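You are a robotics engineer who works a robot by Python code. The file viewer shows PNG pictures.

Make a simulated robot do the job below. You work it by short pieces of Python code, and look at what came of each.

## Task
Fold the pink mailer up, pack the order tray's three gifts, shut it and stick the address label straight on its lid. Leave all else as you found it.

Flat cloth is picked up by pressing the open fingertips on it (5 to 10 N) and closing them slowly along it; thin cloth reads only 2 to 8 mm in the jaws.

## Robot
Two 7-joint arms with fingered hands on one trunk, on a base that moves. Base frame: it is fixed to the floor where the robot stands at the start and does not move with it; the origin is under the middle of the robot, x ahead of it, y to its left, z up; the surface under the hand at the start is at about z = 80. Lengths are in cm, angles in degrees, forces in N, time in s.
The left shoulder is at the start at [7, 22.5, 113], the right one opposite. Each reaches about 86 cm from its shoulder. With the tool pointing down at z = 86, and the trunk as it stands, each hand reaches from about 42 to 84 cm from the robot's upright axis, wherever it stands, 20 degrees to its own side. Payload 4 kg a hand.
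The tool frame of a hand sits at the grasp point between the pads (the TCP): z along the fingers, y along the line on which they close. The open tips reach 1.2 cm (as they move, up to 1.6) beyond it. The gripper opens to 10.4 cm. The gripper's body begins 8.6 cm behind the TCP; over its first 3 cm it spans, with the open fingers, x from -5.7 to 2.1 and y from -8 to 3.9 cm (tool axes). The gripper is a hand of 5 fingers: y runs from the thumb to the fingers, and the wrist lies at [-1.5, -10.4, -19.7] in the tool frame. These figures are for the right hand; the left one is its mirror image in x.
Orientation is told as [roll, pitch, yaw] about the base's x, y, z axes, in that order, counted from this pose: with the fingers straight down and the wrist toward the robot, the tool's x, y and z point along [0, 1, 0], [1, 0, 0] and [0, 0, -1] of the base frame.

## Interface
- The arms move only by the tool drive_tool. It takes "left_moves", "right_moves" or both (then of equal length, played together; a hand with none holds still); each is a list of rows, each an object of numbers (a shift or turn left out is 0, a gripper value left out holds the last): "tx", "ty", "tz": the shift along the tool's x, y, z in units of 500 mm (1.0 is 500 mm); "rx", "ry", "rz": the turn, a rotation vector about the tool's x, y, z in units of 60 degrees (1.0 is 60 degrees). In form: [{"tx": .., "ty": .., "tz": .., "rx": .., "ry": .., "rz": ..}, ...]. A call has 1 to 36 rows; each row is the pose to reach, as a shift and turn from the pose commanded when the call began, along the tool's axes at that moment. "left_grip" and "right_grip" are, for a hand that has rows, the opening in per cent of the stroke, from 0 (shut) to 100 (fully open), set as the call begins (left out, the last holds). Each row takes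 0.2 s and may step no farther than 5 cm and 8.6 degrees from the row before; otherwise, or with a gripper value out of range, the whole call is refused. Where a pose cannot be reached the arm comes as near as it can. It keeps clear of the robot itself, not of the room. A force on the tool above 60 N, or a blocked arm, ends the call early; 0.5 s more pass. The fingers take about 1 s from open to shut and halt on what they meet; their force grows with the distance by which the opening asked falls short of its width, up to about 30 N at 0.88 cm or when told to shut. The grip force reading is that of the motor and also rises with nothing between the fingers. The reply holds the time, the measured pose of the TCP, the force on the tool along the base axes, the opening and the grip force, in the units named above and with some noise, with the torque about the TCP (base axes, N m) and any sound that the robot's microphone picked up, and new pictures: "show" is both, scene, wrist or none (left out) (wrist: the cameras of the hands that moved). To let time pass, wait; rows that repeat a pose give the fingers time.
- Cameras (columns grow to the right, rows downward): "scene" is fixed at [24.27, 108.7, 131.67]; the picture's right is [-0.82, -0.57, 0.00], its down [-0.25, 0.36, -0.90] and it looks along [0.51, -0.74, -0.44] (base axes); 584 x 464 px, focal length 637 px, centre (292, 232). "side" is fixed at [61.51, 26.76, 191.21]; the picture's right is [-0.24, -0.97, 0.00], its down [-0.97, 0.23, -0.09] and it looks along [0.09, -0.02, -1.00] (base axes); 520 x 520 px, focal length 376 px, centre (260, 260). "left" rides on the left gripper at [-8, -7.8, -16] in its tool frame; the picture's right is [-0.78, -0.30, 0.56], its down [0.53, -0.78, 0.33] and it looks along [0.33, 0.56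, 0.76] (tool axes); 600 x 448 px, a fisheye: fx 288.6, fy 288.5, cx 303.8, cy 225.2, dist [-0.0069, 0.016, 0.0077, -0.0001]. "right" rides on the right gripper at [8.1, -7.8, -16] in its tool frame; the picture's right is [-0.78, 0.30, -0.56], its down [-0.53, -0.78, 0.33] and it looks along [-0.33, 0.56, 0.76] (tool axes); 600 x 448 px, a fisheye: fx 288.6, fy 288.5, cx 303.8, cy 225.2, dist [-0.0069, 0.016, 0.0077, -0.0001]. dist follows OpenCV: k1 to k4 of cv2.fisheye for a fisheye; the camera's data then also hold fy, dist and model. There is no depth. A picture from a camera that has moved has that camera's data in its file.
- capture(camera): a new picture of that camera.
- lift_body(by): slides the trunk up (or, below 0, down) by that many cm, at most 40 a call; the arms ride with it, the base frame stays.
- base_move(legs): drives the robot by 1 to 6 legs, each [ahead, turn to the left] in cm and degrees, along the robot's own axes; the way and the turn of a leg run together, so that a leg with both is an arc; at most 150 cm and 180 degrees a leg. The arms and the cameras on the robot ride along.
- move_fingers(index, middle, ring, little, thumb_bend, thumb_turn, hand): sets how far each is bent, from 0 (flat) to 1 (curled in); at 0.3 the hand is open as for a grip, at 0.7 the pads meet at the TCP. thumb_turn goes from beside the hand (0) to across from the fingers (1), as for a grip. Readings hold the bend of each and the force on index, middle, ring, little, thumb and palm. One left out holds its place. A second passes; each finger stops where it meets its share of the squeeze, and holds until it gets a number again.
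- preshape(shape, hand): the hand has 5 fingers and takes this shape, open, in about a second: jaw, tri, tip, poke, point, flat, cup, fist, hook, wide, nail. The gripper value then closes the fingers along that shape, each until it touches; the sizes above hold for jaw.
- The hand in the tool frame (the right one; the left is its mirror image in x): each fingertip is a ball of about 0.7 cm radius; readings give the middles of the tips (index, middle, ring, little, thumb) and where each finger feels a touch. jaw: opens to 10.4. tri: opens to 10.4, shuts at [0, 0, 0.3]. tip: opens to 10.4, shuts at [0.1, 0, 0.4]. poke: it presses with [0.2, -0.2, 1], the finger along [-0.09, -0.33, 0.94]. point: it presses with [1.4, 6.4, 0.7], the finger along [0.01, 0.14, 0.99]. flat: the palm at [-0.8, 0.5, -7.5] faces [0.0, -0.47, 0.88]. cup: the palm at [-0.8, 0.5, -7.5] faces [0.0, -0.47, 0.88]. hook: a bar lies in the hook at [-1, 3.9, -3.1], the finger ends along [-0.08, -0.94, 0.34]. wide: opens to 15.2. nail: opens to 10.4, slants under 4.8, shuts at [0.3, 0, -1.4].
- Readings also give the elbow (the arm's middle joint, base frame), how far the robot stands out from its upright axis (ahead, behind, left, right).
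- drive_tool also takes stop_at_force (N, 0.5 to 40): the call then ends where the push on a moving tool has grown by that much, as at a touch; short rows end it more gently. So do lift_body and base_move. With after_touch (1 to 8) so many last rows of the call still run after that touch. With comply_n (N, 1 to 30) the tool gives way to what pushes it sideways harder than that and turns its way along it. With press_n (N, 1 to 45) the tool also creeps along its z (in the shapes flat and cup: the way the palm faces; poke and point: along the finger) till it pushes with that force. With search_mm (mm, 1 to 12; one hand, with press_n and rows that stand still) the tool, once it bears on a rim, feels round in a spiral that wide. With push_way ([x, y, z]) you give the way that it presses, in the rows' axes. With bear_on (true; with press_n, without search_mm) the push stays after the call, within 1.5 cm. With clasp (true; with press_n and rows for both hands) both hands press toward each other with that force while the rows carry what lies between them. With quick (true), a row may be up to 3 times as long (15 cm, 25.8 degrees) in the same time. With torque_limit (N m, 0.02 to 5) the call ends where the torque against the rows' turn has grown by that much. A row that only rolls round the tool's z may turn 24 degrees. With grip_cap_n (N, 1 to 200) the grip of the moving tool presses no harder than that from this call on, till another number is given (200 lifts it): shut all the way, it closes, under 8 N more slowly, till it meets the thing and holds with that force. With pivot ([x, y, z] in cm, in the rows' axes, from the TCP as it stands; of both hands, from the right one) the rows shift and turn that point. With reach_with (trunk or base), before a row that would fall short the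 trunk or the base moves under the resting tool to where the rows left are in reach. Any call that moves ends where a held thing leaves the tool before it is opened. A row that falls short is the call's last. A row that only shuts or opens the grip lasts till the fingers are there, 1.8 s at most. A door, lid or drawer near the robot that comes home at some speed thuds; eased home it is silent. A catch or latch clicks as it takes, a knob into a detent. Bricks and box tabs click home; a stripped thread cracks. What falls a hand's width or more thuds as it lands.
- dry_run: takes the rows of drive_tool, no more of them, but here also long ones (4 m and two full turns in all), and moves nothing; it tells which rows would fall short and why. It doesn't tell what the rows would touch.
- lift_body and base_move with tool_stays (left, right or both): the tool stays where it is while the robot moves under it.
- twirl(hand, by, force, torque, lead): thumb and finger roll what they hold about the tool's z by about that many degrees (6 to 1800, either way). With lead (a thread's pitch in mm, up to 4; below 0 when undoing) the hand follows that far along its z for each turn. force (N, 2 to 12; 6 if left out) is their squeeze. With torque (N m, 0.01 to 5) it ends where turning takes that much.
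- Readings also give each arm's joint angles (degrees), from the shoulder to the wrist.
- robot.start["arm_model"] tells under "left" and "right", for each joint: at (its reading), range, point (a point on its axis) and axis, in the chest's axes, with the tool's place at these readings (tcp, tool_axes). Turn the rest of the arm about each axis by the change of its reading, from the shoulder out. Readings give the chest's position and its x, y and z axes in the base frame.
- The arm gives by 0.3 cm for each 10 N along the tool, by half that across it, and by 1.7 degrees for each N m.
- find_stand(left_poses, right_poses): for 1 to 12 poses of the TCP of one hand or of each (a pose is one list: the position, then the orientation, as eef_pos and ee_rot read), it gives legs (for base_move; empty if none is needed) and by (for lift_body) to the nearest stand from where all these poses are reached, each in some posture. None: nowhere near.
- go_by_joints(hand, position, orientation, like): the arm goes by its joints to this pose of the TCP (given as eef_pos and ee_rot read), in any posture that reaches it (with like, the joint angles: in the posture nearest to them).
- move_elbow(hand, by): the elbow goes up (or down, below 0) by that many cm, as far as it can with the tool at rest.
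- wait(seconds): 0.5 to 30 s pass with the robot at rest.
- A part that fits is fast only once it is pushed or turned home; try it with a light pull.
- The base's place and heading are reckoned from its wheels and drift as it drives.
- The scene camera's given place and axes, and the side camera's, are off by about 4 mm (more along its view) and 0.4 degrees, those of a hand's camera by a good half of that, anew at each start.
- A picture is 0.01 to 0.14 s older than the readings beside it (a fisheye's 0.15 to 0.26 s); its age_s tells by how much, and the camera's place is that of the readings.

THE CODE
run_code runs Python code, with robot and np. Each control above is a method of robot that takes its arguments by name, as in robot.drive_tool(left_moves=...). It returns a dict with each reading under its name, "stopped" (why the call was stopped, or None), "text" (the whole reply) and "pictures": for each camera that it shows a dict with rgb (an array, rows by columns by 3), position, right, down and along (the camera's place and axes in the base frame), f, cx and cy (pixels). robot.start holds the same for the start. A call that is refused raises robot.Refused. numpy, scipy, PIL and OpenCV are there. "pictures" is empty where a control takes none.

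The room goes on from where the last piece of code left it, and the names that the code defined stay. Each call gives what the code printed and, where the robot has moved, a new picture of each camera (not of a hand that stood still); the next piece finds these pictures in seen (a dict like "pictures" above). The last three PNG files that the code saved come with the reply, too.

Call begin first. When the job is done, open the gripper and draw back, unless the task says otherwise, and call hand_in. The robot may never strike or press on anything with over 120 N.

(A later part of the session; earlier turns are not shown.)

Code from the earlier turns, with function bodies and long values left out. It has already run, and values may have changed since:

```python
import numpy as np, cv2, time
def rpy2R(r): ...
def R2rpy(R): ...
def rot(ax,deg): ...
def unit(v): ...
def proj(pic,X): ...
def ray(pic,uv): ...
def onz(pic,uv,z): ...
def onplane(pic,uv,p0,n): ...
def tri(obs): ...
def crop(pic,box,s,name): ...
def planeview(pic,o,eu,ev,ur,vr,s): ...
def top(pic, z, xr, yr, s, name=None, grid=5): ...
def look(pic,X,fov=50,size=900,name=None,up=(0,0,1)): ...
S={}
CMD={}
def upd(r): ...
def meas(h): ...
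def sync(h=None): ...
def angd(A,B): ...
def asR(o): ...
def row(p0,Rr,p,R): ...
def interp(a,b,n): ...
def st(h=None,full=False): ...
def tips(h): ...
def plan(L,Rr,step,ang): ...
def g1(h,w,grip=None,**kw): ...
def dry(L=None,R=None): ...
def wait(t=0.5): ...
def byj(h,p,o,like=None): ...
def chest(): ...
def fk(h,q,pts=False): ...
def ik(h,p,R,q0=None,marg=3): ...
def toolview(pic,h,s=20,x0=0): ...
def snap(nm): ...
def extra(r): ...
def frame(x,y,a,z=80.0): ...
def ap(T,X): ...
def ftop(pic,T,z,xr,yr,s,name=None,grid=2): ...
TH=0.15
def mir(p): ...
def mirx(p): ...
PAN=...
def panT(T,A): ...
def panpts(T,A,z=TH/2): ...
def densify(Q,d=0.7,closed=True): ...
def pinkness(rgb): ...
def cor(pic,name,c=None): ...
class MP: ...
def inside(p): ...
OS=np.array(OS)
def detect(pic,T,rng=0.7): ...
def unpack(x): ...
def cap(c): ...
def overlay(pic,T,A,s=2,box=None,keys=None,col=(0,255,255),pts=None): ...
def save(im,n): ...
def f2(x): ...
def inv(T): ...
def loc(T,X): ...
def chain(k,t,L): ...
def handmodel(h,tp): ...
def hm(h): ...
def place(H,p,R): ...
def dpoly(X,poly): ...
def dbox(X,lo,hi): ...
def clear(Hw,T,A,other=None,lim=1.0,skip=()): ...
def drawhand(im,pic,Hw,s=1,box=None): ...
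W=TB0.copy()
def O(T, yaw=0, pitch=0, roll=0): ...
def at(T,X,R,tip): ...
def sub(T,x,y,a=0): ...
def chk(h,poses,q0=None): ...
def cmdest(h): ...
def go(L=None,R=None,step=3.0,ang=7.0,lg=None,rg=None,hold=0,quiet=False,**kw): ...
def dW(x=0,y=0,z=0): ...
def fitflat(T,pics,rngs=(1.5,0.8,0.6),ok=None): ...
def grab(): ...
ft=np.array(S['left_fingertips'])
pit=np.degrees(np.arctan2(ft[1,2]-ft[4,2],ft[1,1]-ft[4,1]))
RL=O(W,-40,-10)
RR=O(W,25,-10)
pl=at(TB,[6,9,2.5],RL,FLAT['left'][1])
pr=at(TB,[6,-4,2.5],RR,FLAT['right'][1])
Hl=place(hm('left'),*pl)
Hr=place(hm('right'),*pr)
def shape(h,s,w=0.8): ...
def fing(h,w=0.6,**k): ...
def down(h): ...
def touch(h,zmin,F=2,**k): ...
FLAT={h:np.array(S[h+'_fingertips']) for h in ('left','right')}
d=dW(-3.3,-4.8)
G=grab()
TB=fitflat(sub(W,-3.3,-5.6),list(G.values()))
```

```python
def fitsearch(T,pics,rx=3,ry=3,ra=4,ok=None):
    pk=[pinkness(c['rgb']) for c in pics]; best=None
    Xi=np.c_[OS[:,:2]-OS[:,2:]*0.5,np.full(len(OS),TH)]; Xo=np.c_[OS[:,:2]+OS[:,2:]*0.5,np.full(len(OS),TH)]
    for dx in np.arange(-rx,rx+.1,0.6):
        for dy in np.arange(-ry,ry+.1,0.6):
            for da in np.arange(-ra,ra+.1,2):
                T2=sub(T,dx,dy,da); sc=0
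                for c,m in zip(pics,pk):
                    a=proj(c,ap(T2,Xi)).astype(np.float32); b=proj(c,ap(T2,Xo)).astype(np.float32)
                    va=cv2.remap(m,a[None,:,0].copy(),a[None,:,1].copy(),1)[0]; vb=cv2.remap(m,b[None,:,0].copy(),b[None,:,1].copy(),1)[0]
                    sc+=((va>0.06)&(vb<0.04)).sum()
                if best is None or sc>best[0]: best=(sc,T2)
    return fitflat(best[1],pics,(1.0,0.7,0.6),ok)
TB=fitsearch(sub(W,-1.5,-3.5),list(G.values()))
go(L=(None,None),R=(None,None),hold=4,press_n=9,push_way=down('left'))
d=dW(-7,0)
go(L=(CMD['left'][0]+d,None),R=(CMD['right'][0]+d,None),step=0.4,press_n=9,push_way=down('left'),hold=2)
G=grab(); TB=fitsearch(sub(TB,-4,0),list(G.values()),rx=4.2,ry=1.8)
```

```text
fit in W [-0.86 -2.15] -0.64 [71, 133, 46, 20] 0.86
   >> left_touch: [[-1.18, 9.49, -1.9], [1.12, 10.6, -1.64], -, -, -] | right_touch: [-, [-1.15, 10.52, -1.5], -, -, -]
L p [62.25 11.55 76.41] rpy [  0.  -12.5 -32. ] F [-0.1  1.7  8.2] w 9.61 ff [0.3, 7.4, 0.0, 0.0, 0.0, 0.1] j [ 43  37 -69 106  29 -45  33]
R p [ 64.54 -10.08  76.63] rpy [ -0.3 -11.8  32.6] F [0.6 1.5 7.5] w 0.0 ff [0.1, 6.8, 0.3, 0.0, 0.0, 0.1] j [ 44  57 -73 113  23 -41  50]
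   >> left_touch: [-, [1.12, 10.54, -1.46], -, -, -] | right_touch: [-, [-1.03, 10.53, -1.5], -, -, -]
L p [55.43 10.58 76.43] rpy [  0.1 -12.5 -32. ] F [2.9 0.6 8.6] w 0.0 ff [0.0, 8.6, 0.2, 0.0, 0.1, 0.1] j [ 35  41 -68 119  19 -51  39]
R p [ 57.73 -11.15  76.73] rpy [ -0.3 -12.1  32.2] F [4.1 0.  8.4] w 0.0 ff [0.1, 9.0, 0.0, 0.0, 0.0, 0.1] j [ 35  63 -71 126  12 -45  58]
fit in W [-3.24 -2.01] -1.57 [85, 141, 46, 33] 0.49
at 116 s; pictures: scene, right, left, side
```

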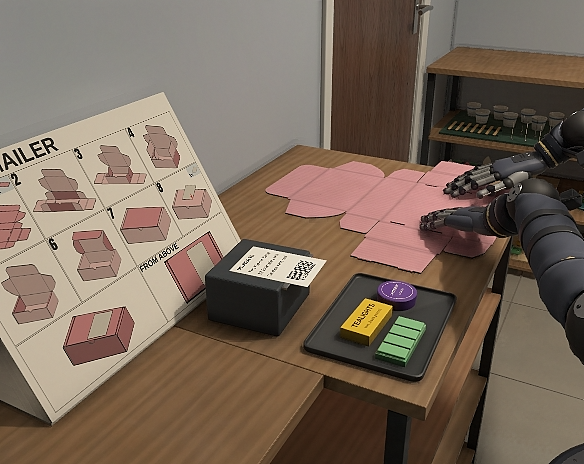

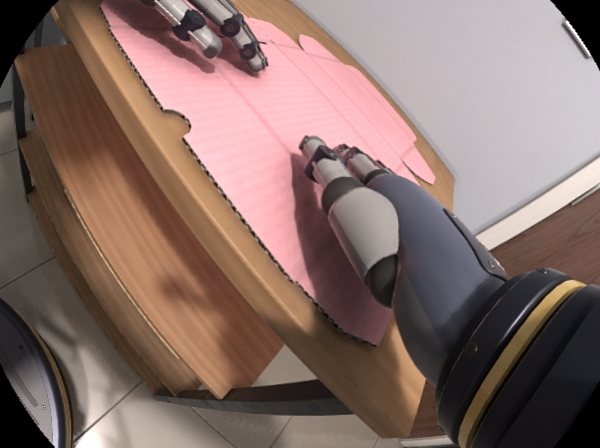

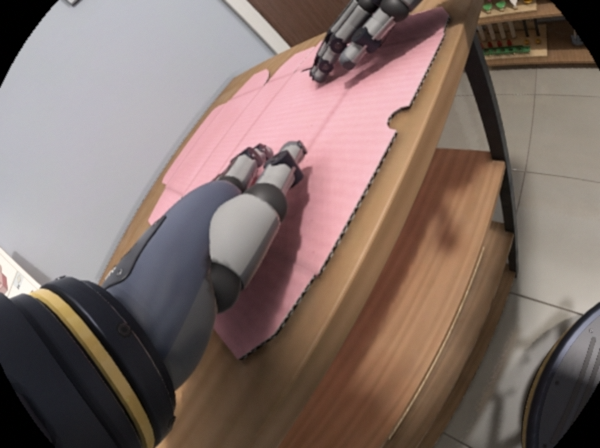

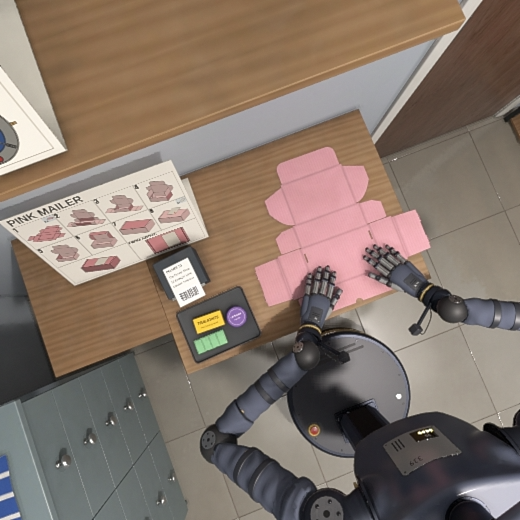

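```python
go(L=(CMD['left'][0]+dW(0,0,8),None),R=(CMD['right'][0]+dW(0,0,8),None),quiet=True)
RL=O(W,-15); RR=O(W,15)
go(L=(ap(TB,[6,20,9]),RL),R=(ap(TB,[6,-23,9]),RR),quiet=True)
shape('left','poke',0); shape('right','poke')
PK={h:np.array(S[h+'_fingertips'][0]) for h in ('left','right')}; print(PK)
pl=at(TB,[8.3,22,2.2],RL,PK['left']); pr=at(TB,[8.3,-24.0,2.2],RR,PK['right'])
print(loc(W,ap(TB,[8.3,-24,0])))
print(clear(place(hm('left'),*pl),TB,{},lim=2.5)); print(clear(place(hm('right'),*pr),TB,{},lim=2.5))
go(L=pl,R=pr)
touch('left',0.0)
go(R=at(TB,[8.3,-24.0,0.1],RR,PK['right']),step=0.5,stop_at_force=3)
print(loc(TB,tips('left')[0]),loc(TB,tips('right')[0]))
```

```text
!! off right 0.55 0.9
{'left': array([-0.21,  0.08,  0.3 ]), 'right': array([0.14, 0.12, 0.32])}
[  4.4  -26.23   0.  ]
[(1.5, 'table', 'ix3'), (2.16, 'il', 'ix3')]
[(2.23, 'ir', 'ix3'), (2.43, 'table', 'ix3')]
L p [72.06 24.13 82.32] rpy [ 0.4  0.6 -7.3] F [ 0.1 -0.1 -0.5] w 0.0 ff [0.1, 0.1, 0.1, 0.0, 0.0, 0.1] j [ 56  34 -60  88  43 -66  33]
R p [ 76.76 -22.13  82.56] rpy [-0.2  0.  22.9] F [-1.1  0.2  0.3] w 0.0 ff [0.1, 0.1, 0.0, 0.0, 0.0, 0.0] j [ 60  56 -66  88  63 -52  18]
   >> stopped in row 6 (left hand): the force on the tool changed by as much as was asked; the commanded pose now lies on the row's line, as far along as the tool got | left_touch: [[-0.49, 0.38, 1.12], -, -, -, -]
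L p [72.07 24.09 81.12] rpy [ 0.5  0.5 -7.3] F [0.2 0.  1.4] w 0.0 ff [0.7, 0.1, 0.0, 0.0, 0.1, 0.1] j [ 55  34 -61  88  42 -65  33]
   >> left_touch: [[-0.51, 0.38, 1.06], -, -, -, -]
R p [ 76.89 -22.15  80.36] rpy [-0.2  0.  22.9] F [0.2 0.  0.3] w 0.0 ff [0.0, 0.0, 0.1, 0.1, 0.0, 0.0] j [ 58  55 -67  86  62 -49  17]
[ 8.36 21.98  0.77] [  8.26 -24.08   0.04]
at 127 s; pictures: scene, right, left, side
```

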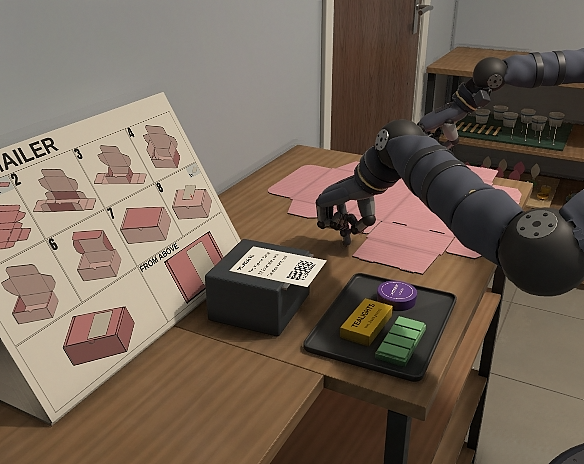

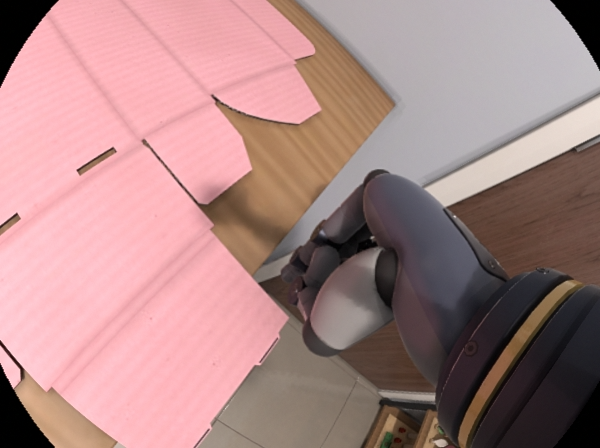

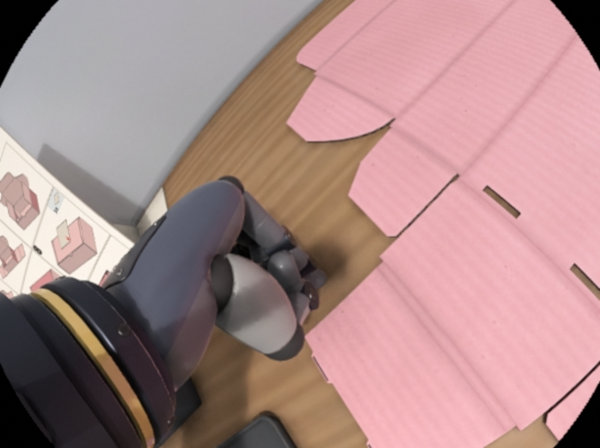

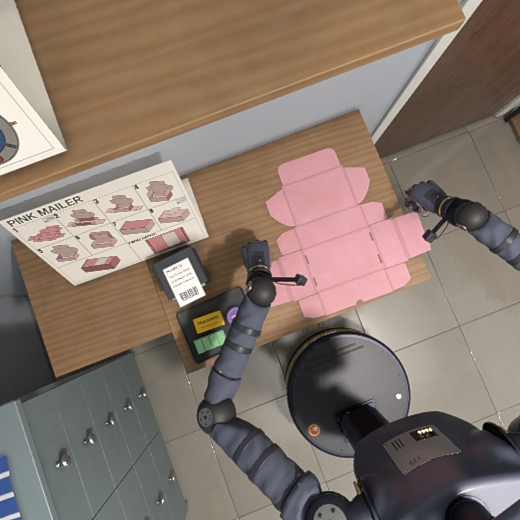

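```python
tl=loc(W,tips('left')[0]); trr=loc(W,tips('right')[0])
go(L=(CMD['left'][0]+dW(-3.3-tl[0],0,-0.05),None),R=(CMD['right'][0]+dW(-3.15-trr[0],0,0),None),step=0.45,stop_at_force=8)
G=grab(); TB=fitsearch(sub(W,-10,-2),list(G.values()),rx=2.4,ry=1.8)
```

```text
>> left_touch: [[-0.21, 0.32, 0.87], -, -, -, -]
L p [63.13 22.85 81.3 ] rpy [ 0.5  0.4 -7.2] F [ 0.9 -0.1  2. ] w 0.0 ff [2.7, 0.0, 0.0, 0.1, 0.1, 0.1] j [ 48  43 -60 109  36 -71  44]
R p [ 69.44 -23.2   80.54] rpy [-0.2 -0.1 22.9] F [ 1.2  0.6 -1.1] w 0.0 ff [0.2, 0.0, 0.1, 0.0, 0.0, 0.0] j [ 51  66 -66 104  56 -48  28]
fit in W [-9.62 -2.29] -1.14 [58, 112, 48, 58] 0.79
at 132 s; pictures: scene, right, left, side
```

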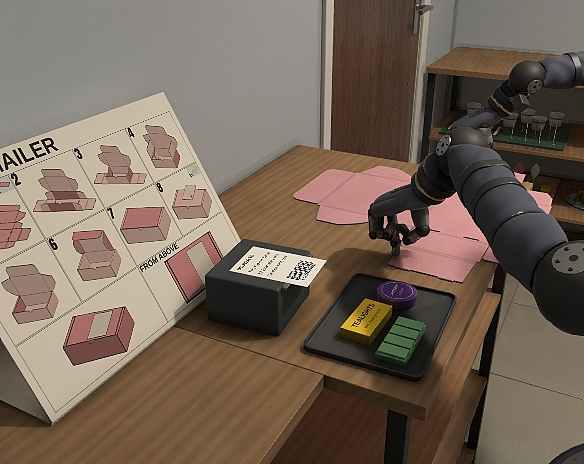

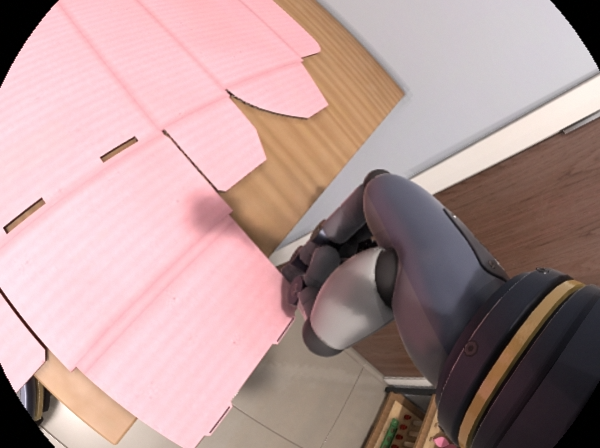

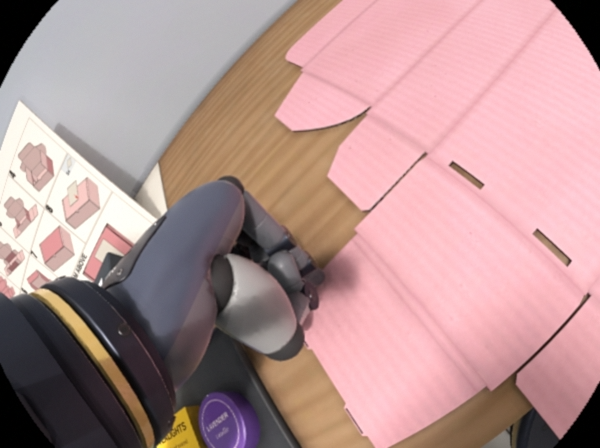

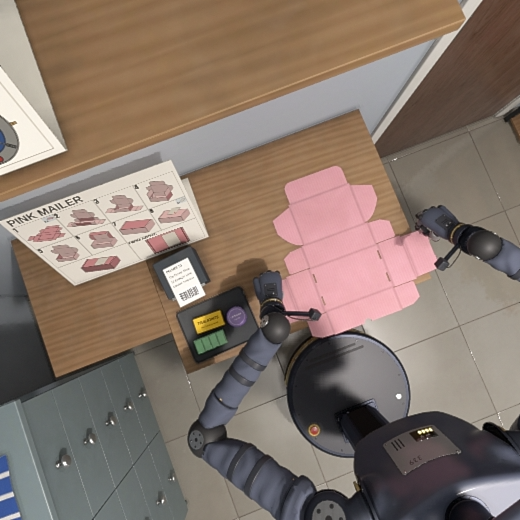

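```python
go(L=(CMD['left'][0]+dW(1,0,7),None),R=(CMD['right'][0]+dW(1.5,0,8),None),quiet=True)
shape('left','jaw',0); go(L=(None,None),lg=100,quiet=True); shape('right','flat',1.2)
HJ={'left':hm('left')}; HF={'right':hm('right')}; FLAT['right']=np.array(S['right_fingertips'])
def pushpose(H,R,tip,T,A,k,xy,gap=0.0,side=-1,also=()):
    # hand pose with the tip over the point xy of panel k, moved along the panel's normal till the hand just touches it
    Ts=panT(T,A); Tk=Ts[k]; n=Tk[:3,2]*side; p=ap(Tk,[xy[0],xy[1],TH/2])+n*6-R@tip; Sp=H[0][:,:3]@R.T
    for i in range(30):
        d=min((dpoly(loc(Ts[j],Sp+p),PAN[j][3])-H[0][:,3]).min() for j in (k,)+tuple(also))-gap
        if d<0.005: break
        p=p-n*d
    return p,R
RL=O(TB,-70,-1.2); pl=at(TB,[2.5,1.5,1.3],RL,[0,0,0]); Hl=place(HJ['left'],*pl)
RR=O(TB,35,-35); mt=FLAT['right'][1]; path=[]
for th in (0,15,30,45,60,75,90,105,120,135):
    A=dict(front=th); pr=pushpose(HF['right'],RR,mt,TB,A,'front',(-12.0,-1.5),also=('efr','efl')); path.append(pr)
    print(th,loc(TB,pr[0]+RR@mt),clear(place(HF['right'],*pr),TB,A,Hl,lim=0.8)[:5],[c for c in clear(Hl,TB,A,lim=2) if c[1]=='front'])
pre=(path[0][0]+dW(-8,-3,-1.5),RR)
dry(R=[(ap(W,[-20,-32,10]),O(W,30,-15)),(pre[0]+dW(0,-3,10),RR),pre,(path[0][0]+dW(0,0,-1),RR)]+path)
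```

```text
0 [-12.    -1.5   -1.09] [(0.0, 'front', 'li2'), (0.15, 'front', 'mi2'), (0.18, 'front', 'ri2'), (0.71, 'front', 'ix3')] []
15 [-12.02  -1.5    0.68] [(0.0, 'front', 'ri3'), (0.01, 'front', 'mi3'), (0.16, 'front', 'li2')] []
30 [-11.73  -1.5    1.96] [(0.0, 'front', 'ri3'), (0.11, 'front', 'mi3'), (0.55, 'front', 'li3')] []
45 [-11.14  -1.5    3.13] [(-0.0, 'front', 'ri3'), (0.2, 'front', 'mi3'), (0.66, 'front', 'li3')] []
60 [-10.27  -1.5    4.14] [(0.0, 'front', 'ri3'), (0.28, 'front', 'mi3'), (0.72, 'front', 'li3')] []
75 [-9.15 -1.5   4.91] [(0.0, 'front', 'ri3'), (0.34, 'front', 'mi3'), (0.73, 'front', 'li3')] []
90 [-7.85 -1.5   5.38] [(0.0, 'front', 'ri3'), (0.38, 'front', 'mi3'), (0.69, 'front', 'li3')] []
105 [-6.45 -1.5   5.49] [(0.0, 'front', 'ri3'), (0.38, 'front', 'mi3'), (0.61, 'front', 'li3')] []
120 [-5.04 -1.5   5.24] [(-0.0, 'front', 'ri3'), (0.37, 'front', 'mi3'), (0.48, 'front', 'li3')] []
135 [-3.73 -1.5   4.6 ] [(0.0, 'front', 'ri3'), (0.32, 'front', 'li3'), (0.33, 'front', 'mi3')] [(1.51, 'front', 'th2')]
right hand would fall short: row 2 (row 2: joint 4 at its end (1 is at the shoulder); short by 12.6 cm and 9.0 degrees; another posture of the arm reaches the last pose; with reach_with the robot looks for a place from which the rows are in reach)
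right fingertips at the last pose, as now bent (base frame): [[54.0, -0.9, 84.6], [56.4, -1.8, 84.7], [57.0, -4.1, 84.6], [56.8, -7.4, 84.4], [48.8, -1.8, 84.1]]
at 136 s; pictures: scene, right, left, side
```

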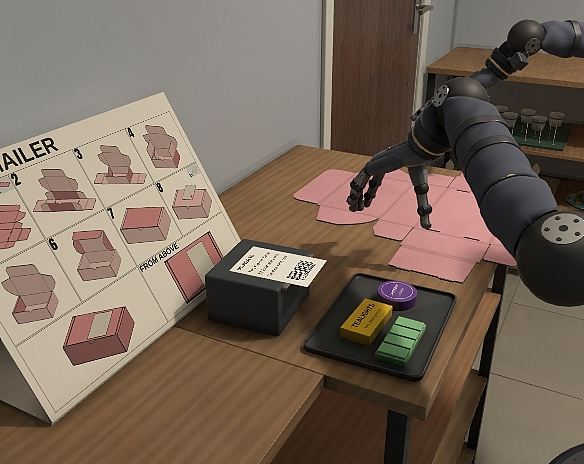

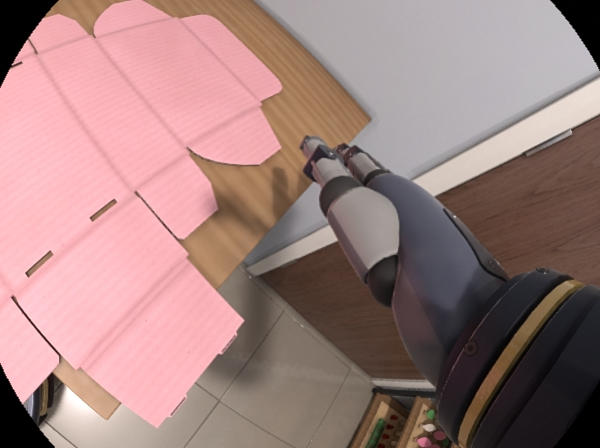

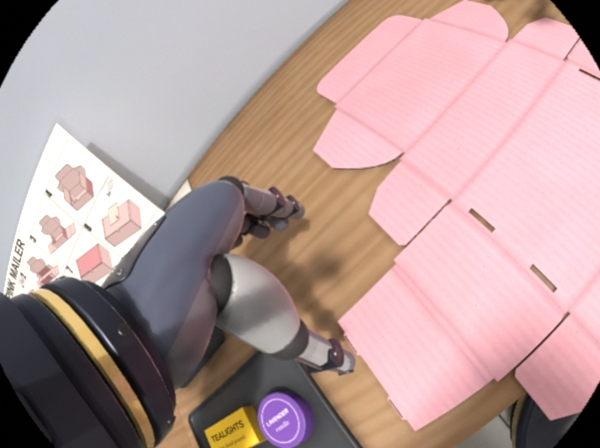

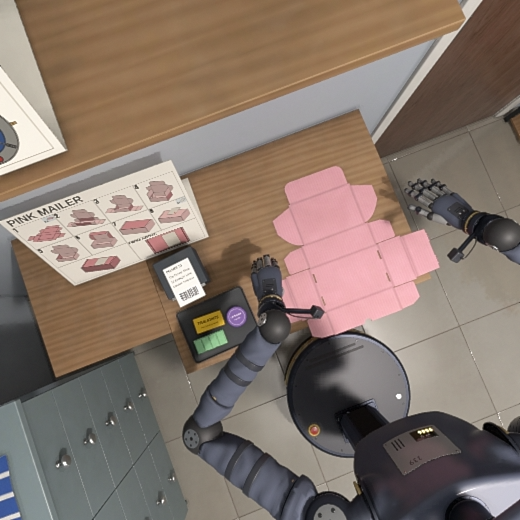

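```python
def dry(L=None,R=None,v=True):
    a={}
    for h,w in (('left',L),('right',R)):
        if w is None: continue
        if isinstance(w,tuple): w=[w]
        a[h+'_moves']=[row(*CMD[h],np.array(p,float),asR(o)) for p,o in w]
    t=robot.dry_run(**a)['text']; t=' | '.join(l for l in t.split('\n') if 'fingertips at' not in l)
    if v: print('  dry:',t[:330])
    return 'fall short' not in t
def frontpath(yw,pt,y=-3,ro=0,r=-12.3):
    RR=O(TB,yw,pt,ro); return [pushpose(HF['right'],RR,mt,TB,dict(front=th),'front',(r,y),also=('efr','efl')) for th in (0,15,30,45,60,75,90,105,120,135)]
for yw,pt in ((45,-35),(55,-35),(65,-35),(55,-25),(55,-45)):
    path=frontpath(yw,pt); RR=path[0][1]; pre=(path[0][0]+dW(-6,-3,-1.0),RR); print(yw,pt,loc(TB,path[0][0]+RR@mt))
    dry(R=[(ap(W,[-15,-38,10]),O(W,45,-15)),(pre[0]+dW(0,-12,8),RR),(pre[0]+dW(0,-8,0),RR),pre,(path[0][0]+dW(0,0,-1),RR)]+path)
```

```text
45 -35 [-12.3   -3.    -1.29]
  dry: every row is in reach
55 -35 [-12.3  -3.   -1.5]
  dry: every row is in reach
65 -35 [-12.3  -3.   -1.5]
  dry: every row is in reach
55 -25 [-12.3   -3.    -2.83]
  dry: every row is in reach
55 -45 [-12.3  -3.   -0.7]
  dry: every row is in reach
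at 139 s; pictures: scene, side
```

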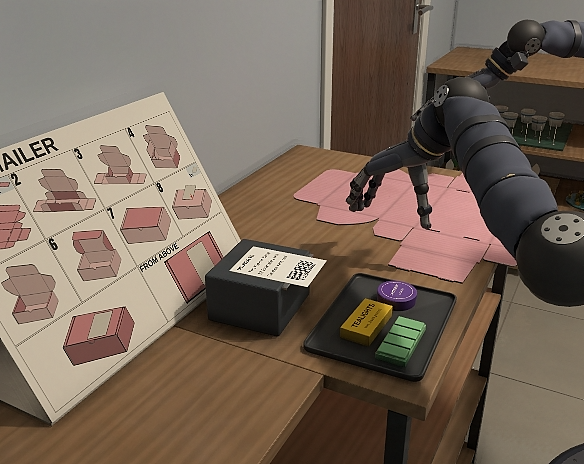

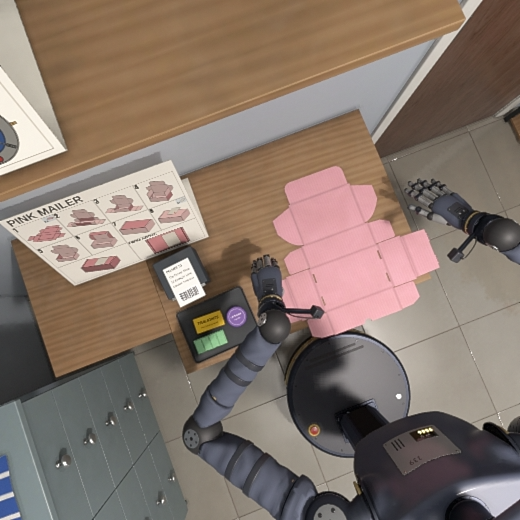

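```python
def route(h,wps,T,A,H=None,other=None,lim=1.0,skip=(),start=None,v=True):
    H=H or hm(h); cur=start or CMD[h]; worst={}
    if isinstance(wps,tuple): wps=[wps]
    for i,(p,o) in enumerate(wps):
        nx=(cur[0] if p is None else np.array(p,float),cur[1] if o is None else asR(o)); n=max(1,int(max(np.linalg.norm(nx[0]-cur[0])/0.8,angd(cur[1],nx[1])/3)))
        for q in interp(cur,nx,n):
            for d,k,l in clear(place(H,*q),T,A,other,lim,skip):
                k=k.split(':')[0]
                if k not in worst or d<worst[k][0]: worst[k]=(d,l,i)
        cur=nx
    if v: print('  route',h[0],worst)
    return worst
def now(h): return place(hm(h),*meas(h))
def safe(h,wps,T,A,mn=0.4,skip=(),**kw):
    o='left' if h=='right' else 'right'
    w=route(h,wps,T,A,other=now(o),skip=skip)
    assert all(v[0]>=(mn if k!='other' else 1.0) for k,v in w.items()),'too close'
    assert dry(**{h[0].upper():[(CMD[h][0] if p is None else p,CMD[h][1] if q is None else q) for p,q in ([wps] if isinstance(wps,tuple) else wps)]},v=False) or not dry(**{h[0].upper():[(CMD[h][0] if p is None else p,CMD[h][1] if q is None else q) for p,q in ([wps] if isinstance(wps,tuple) else wps)]}) and False,'reach'
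    return g1(h,wps,**kw)
path=frontpath(45,-38); RR=path[0][1]; pre=(path[0][0]+dW(-6,-3,-1.0),RR)
safe('right',[(ap(W,[-15,-38,10]),O(W,45,-15)),(pre[0]+dW(0,-12,8),RR),(pre[0]+dW(0,-8,0),RR),pre,(path[0][0]+dW(0,0,-1),RR)],TB,{})
safe('left',[(pl[0]+dW(0,0,6),RL),(pl[0]+dW(0,0,1.2),RL)],TB,{})
touch('left',0.15); go(L=(None,None),hold=4,press_n=10,bear_on=True)
print(loc(TB,tips('right')))
```

```text
route r {'front': (0.99, 'li2', 4)}
R p [42.62 -9.32 70.06] rpy [  0.1 -37.9  51.4] F [ 0.4  0.3 -0.1] w 9.61 ff [0.0, 0.0, 0.1, 0.0, 0.0, 0.0] j [-42  15   3 118  97 -38 -94]
  route l {}
L p [62.    1.56 82.42] rpy [  0.   -1.5 -63.4] F [ 0.4  0.3 -0.7] w 9.55 ff [0.0, 0.1, 0.0, 0.2, 0.0, 0.1] j [ 57  20 -68  94  64 -62  -7]
   >> stopped in row 7 (left hand): the force on the tool changed by as much as was asked; the commanded pose now lies on the row's line, as far along as the tool got | left_touch: [-, -, -, -, [0.02, -5.97, 0.94]]
L p [62.18  1.57 81.39] rpy [  0.   -1.4 -63.4] F [0.5 0.4 0.2] w 9.55 ff [0.0, 0.0, 0.0, 0.1, 0.6, 0.1] j [ 56  20 -68  93  63 -61  -8]
   >> left_touch: [-, [0.83, 6.14, 1.16], -, -, [-0.21, -6.45, 0.71]]
L p [62.06  1.84 81.19] rpy [  0.4  -1.9 -63.4] F [-2.1  2.1 12.1] w 9.38 ff [0.1, 5.9, 0.0, 0.0, 5.3, 0.1] j [ 56  20 -68  92  63 -60  -8]
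[[-14.71  -2.    -1.92]
 [-12.31  -2.86  -1.85]
 [-11.56  -5.    -1.99]
 [-11.66  -8.38  -2.36]
 [-19.9   -3.18  -2.67]]
at 153 s; pictures: scene, right, left, side
```

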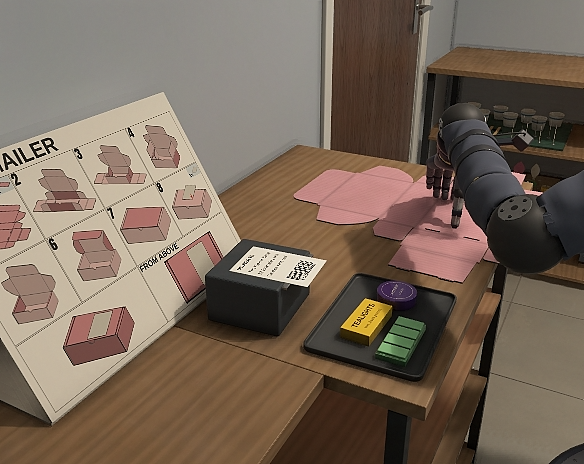

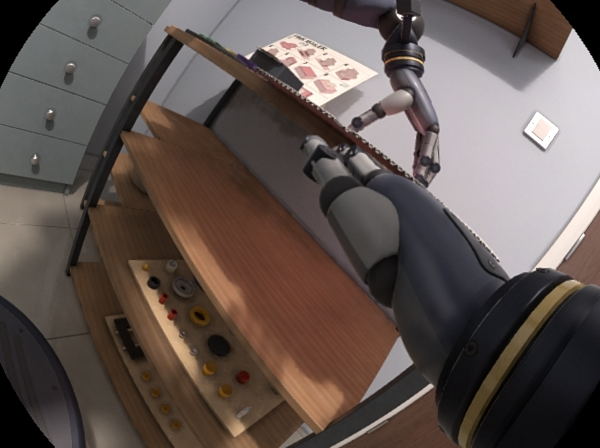

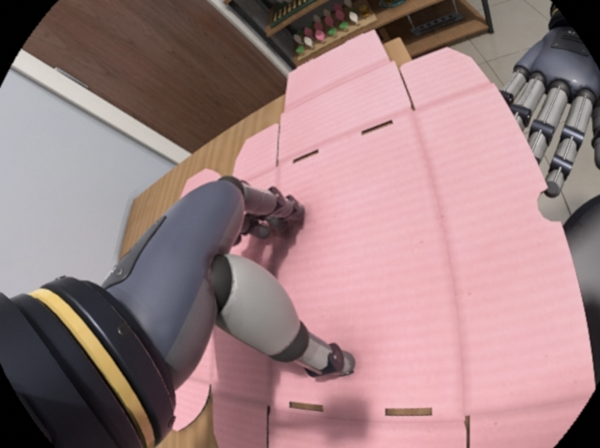

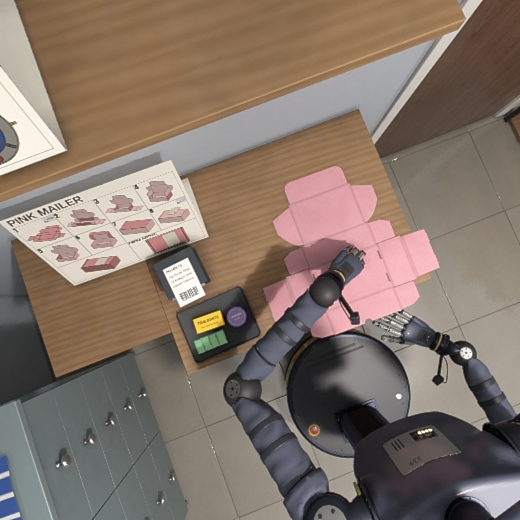

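```python
lib6=r'''
def grads(pic):
    if 'G' not in pic:
        f=np.log(cv2.GaussianBlur(pic['rgb'].astype(np.float32),(0,0),0.9)+25)
        ch=np.dstack([f.mean(-1),(f[...,0]+f[...,2]-2*f[...,1])*1.2])
        pic['G']=np.dstack([cv2.Sobel(ch,cv2.CV_32F,1,0),cv2.Sobel(ch,cv2.CV_32F,0,1)])/8
    return pic['G']
ES={}
for k,v in PAN.items():
    Q=np.array(v[3],float); e=[]
    for i in range(len(Q)):
        a,b=Q[i],Q[(i+1)%len(Q)]; L=np.linalg.norm(b-a); t=(b-a)/L
        if L<0.9: continue
        n=max(1,int(L/0.5)); e+=[np.r_[a+(b-a)*(j+.5)/n,TH/2,t,0] for j in range(n)]
    ES[k]=np.array(e)
def inpoly(p,poly):
    a=np.array(poly,float); b=np.roll(a,-1,0); ab=b-a; p=p[:,None,:]
    c=((a[:,1]>p[...,1])!=(b[:,1]>p[...,1]))&(p[...,0]<a[:,0]+(p[...,1]-a[:,1])*ab[:,0]/np.where(ab[:,1]==0,1e-9,ab[:,1])); return c.sum(1)%2==1
def visible(X,pic,Ts,hands):
    c=pic['position']; ok=np.ones(len(X),bool); D=np.linalg.norm(X-c,axis=1)
    for k,Tk in Ts.items():
        a=loc(Tk,c)-[0,0,TH/2]; b=loc(Tk,X)-[0,0,TH/2]; t=a[2]/np.where(abs(a[2]-b[:,2])<1e-9,1e-9,a[2]-b[:,2]); m=(t>0)&((1-t)*D>0.5)
        if m.any(): ok[m]&=~inpoly((a+(b[m]-a)*t[m,None])[:,:2],PAN[k][3])
    if hands is not None:
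        u=(X-c)/D[:,None]; s=hands[:,:3]-c; t=u@s.T; d2=(s*s).sum(1)[None]-t*t
        ok&=~((t>0)&(t<D[:,None])&(d2<(hands[:,3]+0.25)[None]**2)).any(1)
    return ok
def occl():
    out=[]
    for h in ('left','right'):
        Sp,lab=now(h); out.append(Sp[~np.isin(lab,['cam','rod'])]); _,_,J=fk(h,S[h+'_joint angles'],True)
        out.append(np.c_[densify(J[[1,3,5]],3,False),np.full(len(densify(J[[1,3,5]],3,False)),4.3)])
    return np.vstack(out)
def escore(T,A,pics,keys,hands):
    Ts=panT(T,A); X=np.vstack([ap(Ts[k],ES[k][:,:3]) for k in keys]); t=np.vstack([ES[k][:,3:]@Ts[k][:3,:3].T for k in keys]); sc=0
    for pic in pics:
        u=proj(pic,X); d=proj(pic,X+t*0.1)-u; L=np.linalg.norm(d,axis=1); d/=L[:,None]+1e-9; Hh,Ww=pic['rgb'].shape[:2]
        m=(u[:,0]>2)&(u[:,1]>2)&(u[:,0]<Ww-3)&(u[:,1]<Hh-3)
        if pic.get('model')=='fisheye': m&=np.hypot(u[:,0]-300,u[:,1]-224)<315
        if not m.any(): continue
        m[m]=visible(X[m],pic,Ts,hands)
        if not m.any(): continue
        uf=u[m].astype(np.float32); g=cv2.remap(grads(pic),uf[None,:,0].copy(),uf[None,:,1].copy(),1)[0]; dd=d[m]
        gn=np.hypot(g[:,0]*dd[:,1]-g[:,2]*dd[:,0],g[:,1]*dd[:,1]-g[:,3]*dd[:,0]); gt=np.hypot(g[:,0]*dd[:,0]+g[:,2]*dd[:,1],g[:,1]*dd[:,0]+g[:,3]*dd[:,1])
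        sc+=(np.clip(np.tanh(gn/0.06)-np.tanh(gt/0.06),0,1)*np.sqrt(np.clip(L[m]/0.6,0,2))).sum()
    return sc
def desc(k): return [k]+[j for c in PAN if PAN[c][0]==k for j in desc(c)]
def scan(T,A,pics,k,lo,hi,keys=None,step=1.5,v=True):
    hands=occl(); keys=keys or desc(k); aa=np.arange(lo,hi+.01,step); s=np.array([escore(T,{**A,k:a},pics,keys,hands) for a in aa])
    pk=[i for i in range(len(s)) if (i==0 or s[i]>=s[i-1]) and (i==len(s)-1 or s[i]>=s[i+1])]; pk.sort(key=lambda i:-s[i])
    if v: print('  scan',k,[(round(float(aa[i]),1),int(s[i])) for i in pk[:3]],'med',int(np.median(s)))
    return float(aa[pk[0]])
def refine(T,A,pics,free,pose=True,keys=None,rng=(1,.5,.25)):
    hands=occl(); A=dict(A); allk=keys or list(PAN)
    for r in rng:
        if pose:
            for i in range(3):
                c=[sub(T,*(np.eye(3)[i]*d*r*(0.3 if i<2 else 0.8))) for d in range(-3,4)]; T=max(c,key=lambda t:escore(t,A,pics,allk,hands))
        for k in free:
            ks=[j for j in desc(k) if j in allk]; A[k]=max([A.get(k,0)+d*r*2 for d in range(-4,5)],key=lambda a:escore(T,{**A,k:a},pics,ks,hands))
    M=inv(W)@T; print('  T in W',M[:2,3].round(2),round(float(np.degrees(np.arctan2(M[1,0],M[0,0]))),2),{k:round(float(a),1) for k,a in A.items()}); return T,A
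def ovl(pic,T,A,s=2,box=None,keys=None,col=(0,255,255)):
    im=cv2.resize(pic['rgb'],None,fx=s,fy=s,interpolation=cv2.INTER_CUBIC); Ts=panT(T,A); hands=occl()
    for k in (keys or PAN):
        X=ap(Ts[k],ES[k][:,:3]); m=visible(X,pic,Ts,hands)
        for u in (proj(pic,X[m])+0.5)*s-0.5 if m.any() else []:
            if abs(u).max()<5000: cv2.circle(im,(int(round(u[0]*16)),int(round(u[1]*16))),18,col,-1,cv2.LINE_AA,4)
    if box: im=im[int(box[1]*s):int(box[3]*s),int(box[0]*s):int(box[2]*s)]
    return im
def show(G,T,A,name='a.png',on=True,c=None):
    ims=[]; c=ap(T,[0,0,5]) if c is None else c
    for n in ('scene','side','left','right'):
        pic=G[n]; u=proj(pic,c)[0]; Hh,Ww=pic['rgb'].shape[:2]; hw=int(np.clip(pic['f']*24/np.linalg.norm(c-pic['position']),60,210))
        x0=int(np.clip(u[0]-hw,0,Ww-2*hw)); y0=int(np.clip(u[1]-hw,0,Hh-2*hw)); s=350/hw
        im=ovl(pic,T,A,s,(x0,y0,x0+2*hw,y0+2*hw)) if on else pic['rgb'][y0:y0+2*hw,x0:x0+2*hw]
        ims.append(cv2.resize(im,(700,700),interpolation=cv2.INTER_CUBIC))
    save(np.vstack([np.hstack(ims[:2]),np.hstack(ims[2:])]),name)
'''
open('lib6.py','w').write(lib6); exec(lib6)
for i in range(0,5):
    go(R=path[i],step=0.5,stop_at_force=8)
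G=grab(); A={}; A['front']=scan(TB,A,list(G.values()),'front',10,90)
go(R=(path[4][0]+dW(-5,-1,-1.5),None),step=0.5); wait(1)
G=grab(); A['front']=scan(TB,A,list(G.values()),'front',-5,90); show(G,TB,A)
```

```text
>> left_touch: [-, [0.9, 6.15, 1.09], -, -, [-0.2, -6.22, 0.79]] | right_touch: [-, [-1.08, 9.71, -3.99], -, -, -]
R p [42.61 -9.23 71.13] rpy [  0.1 -37.9  51.2] F [-0.2 -0.2  0.5] w 9.61 ff [0.0, 0.8, 0.1, 0.1, 0.1, 0.0] j [-43  15   3 120  96 -38 -92]
   >> left_touch: [-, [0.63, 6.23, 1.1], -, -, [-0.19, -6.27, 0.8]] | right_touch: [-, [-1.18, 9.9, -3.62], -, -, -]
R p [42.61 -9.28 72.67] rpy [  0.2 -37.7  51.2] F [-0.9 -1.1 -2.3] w 9.61 ff [0.1, 2.8, 0.1, 0.0, 0.1, 0.0] j [-44  17   3 123  94 -37 -88]
   >> left_touch: [-, [0.7, 6.26, 1.25], -, -, [-0.3, -6.41, 0.73]] | right_touch: [-, [-1.44, 11.38, -1.86], [-3.74, 9.92, -2.78], -, -]
R p [42.78 -9.27 73.78] rpy [  0.2 -37.9  51.8] F [-1.6 -0.2 -3.3] w 9.61 ff [0.0, 1.9, 2.0, 0.1, 0.0, 0.0] j [-44  18   4 125  92 -37 -85]
   >> left_touch: [-, [0.6, 6.08, 1.14], -, -, [-0.32, -6.42, 0.63]] | right_touch: [-, [-1.54, 11.22, -3.04], [-3.7, 10.55, -2.54], -, -]
R p [43.36 -9.2  75.07] rpy [  0.  -37.9  51.9] F [-1.6 -0.1 -5. ] w 9.61 ff [0.0, 4.5, 0.4, 0.0, 0.1, 0.0] j [-43  19   4 127  90 -36 -80]
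   >> left_touch: [-, [0.7, 6.32, 1.09], -, -, [-0.3, -6.44, 0.84]] | right_touch: [-, [-1.39, 11.47, -1.92], [-3.71, 10.36, -2.13], -, -]
R p [44.26 -9.29 76.49] rpy [ -0.3 -38.4  51.7] F [-3.7 -1.8 -3.5] w 9.61 ff [0.1, 5.1, 1.1, 0.0, 0.0, 0.1] j [-42  20   4 128  88 -36 -77]
  scan front [(50.5, 74), (14.5, 71), (10.0, 62)] med 52
   >> left_touch: [-, [0.92, 6.17, 1.08], -, -, [-0.38, -6.06, 0.86]]
R p [ 39.45 -10.82  74.65] rpy [ -0.3 -38.4  51.5] F [ 0.7 -0.2  0.6] w 9.61 ff [0.0, 0.1, 0.0, 0.0, 0.0, 0.0] j [-51  16   8 128  99 -39 -93]
   >> left_touch: [-, [0.88, 6.17, 1.21], -, -, [-0.47, -6.26, 0.79]]
  scan front [(2.5, 95), (-5.0, 92), (34.0, 88)] med 71
at 166 s; pictures: scene, right, side, a.png
```

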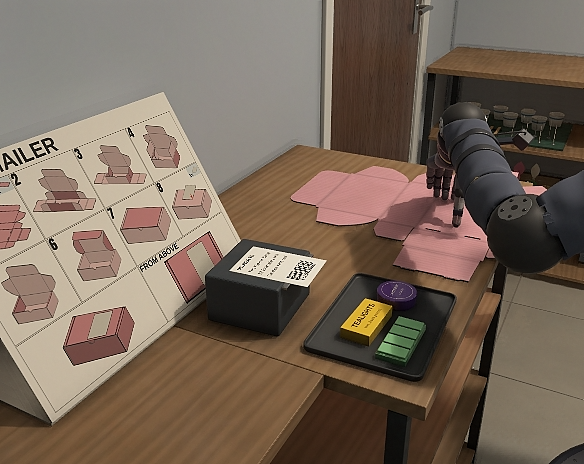

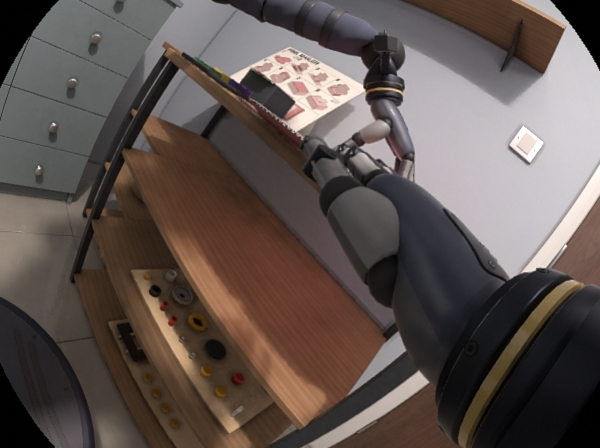

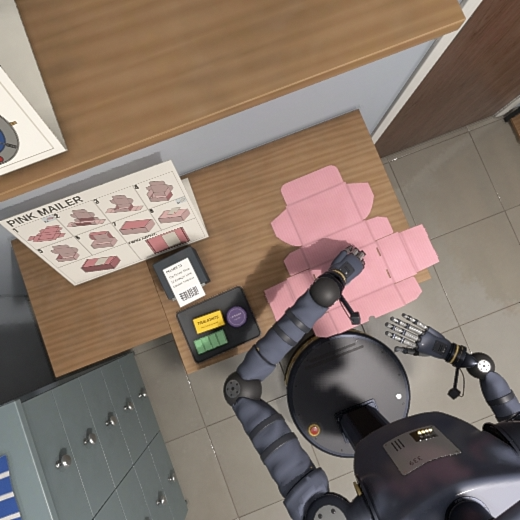

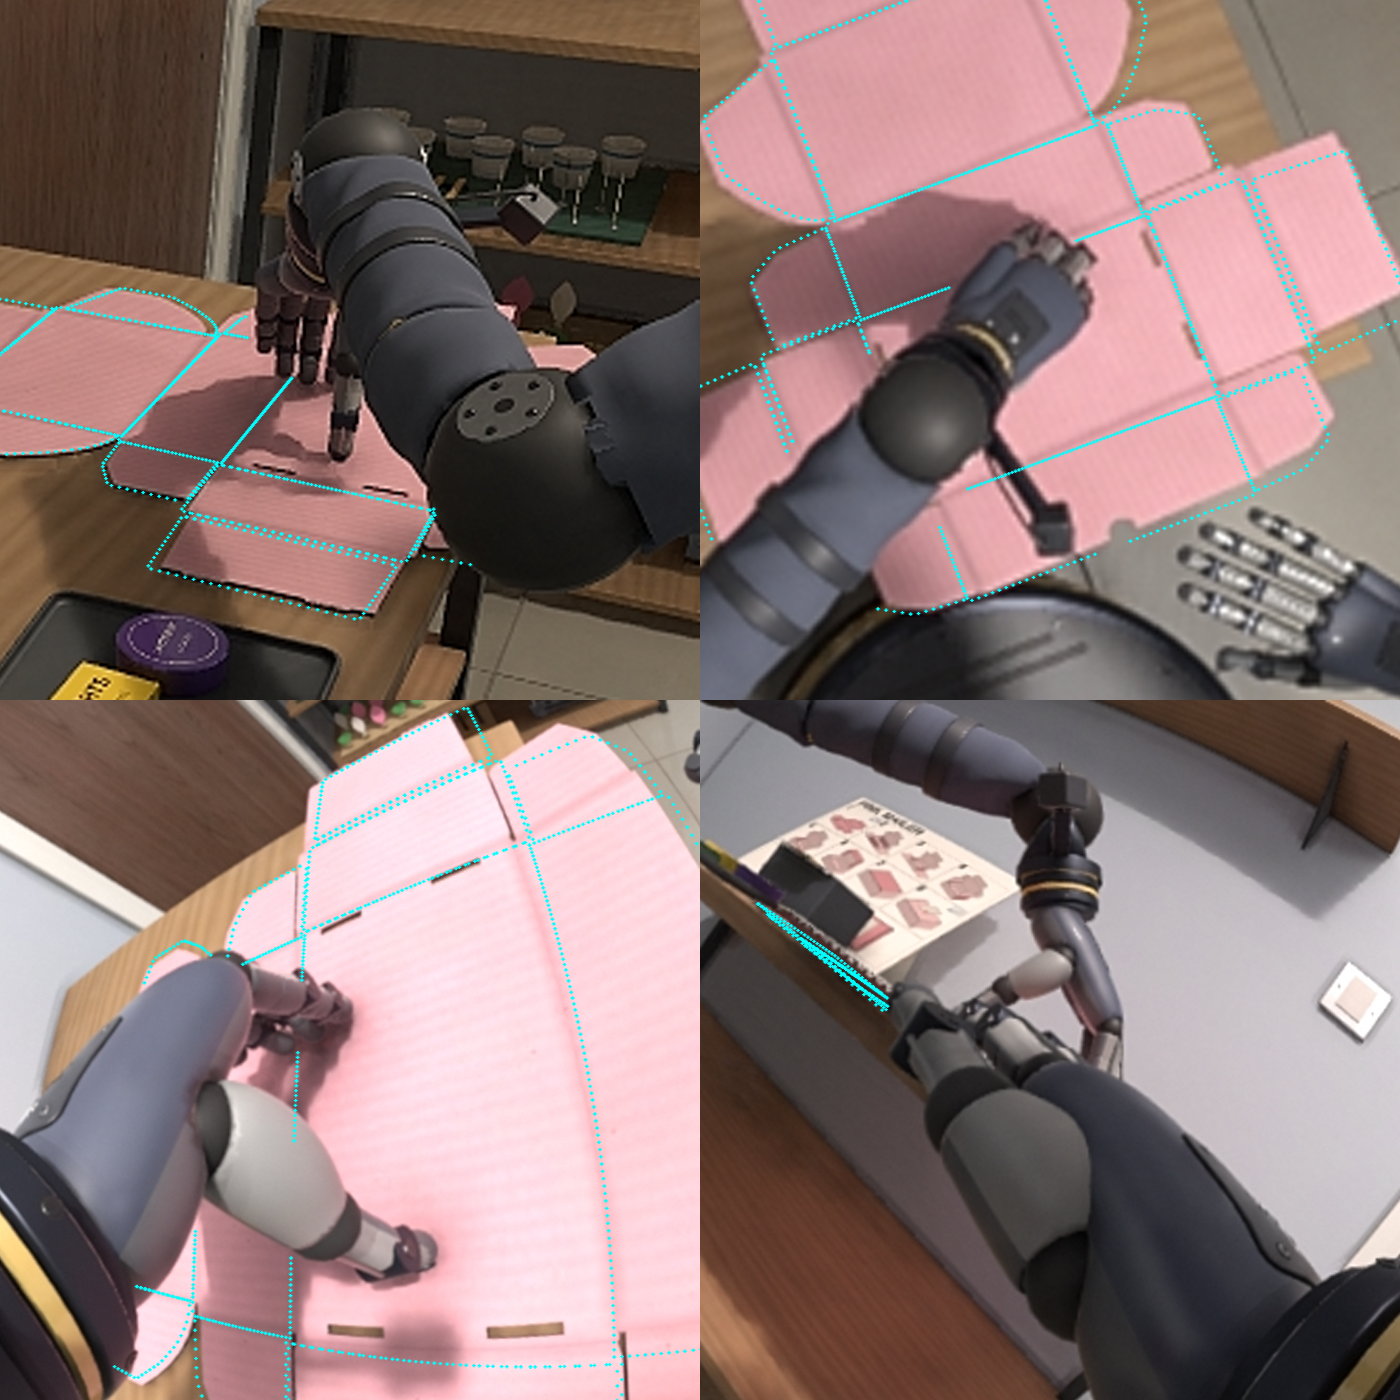

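```python
pics=list(G.values())
TB=fitflat(sub(TB,0.3,0,2),pics,(1.2,0.8,0.6),ok=lambda x,y:x>-6.5)
A['front']=scan(TB,{},pics,'front',-5,60,step=1)
TB,A=refine(TB,A,pics,['front','efr','efl','back','orr','ol'],pose=False)
show(G,TB,A); print(loc(TB,tips('left')),S['left_force'],S['left_finger forces'])
```

```text
fit in W [-9.25 -2.48] 1.52 [58, 105, 3, 0] 0.4
  scan front [(9.0, 171), (29.0, 124), (-4.0, 103)] med 111
  T in W [-9.25 -2.48] 1.52 {'front': 8.5, 'efr': 2.5, 'efl': 1.5, 'back': 0.0, 'orr': -0.5, 'ol': -3.0}
[[ 3.44 -4.37  1.15]
 [ 4.96 -3.77  1.07]
 [ 6.77 -3.35  1.46]
 [ 7.89 -2.53  3.17]
 [ 0.36  6.73  1.  ]] [-1.8, -0.1, 10.4] [0.1, 4.9, 0.0, 0.0, 5.9, 0.1]
at 166 s; pictures: a.png
```

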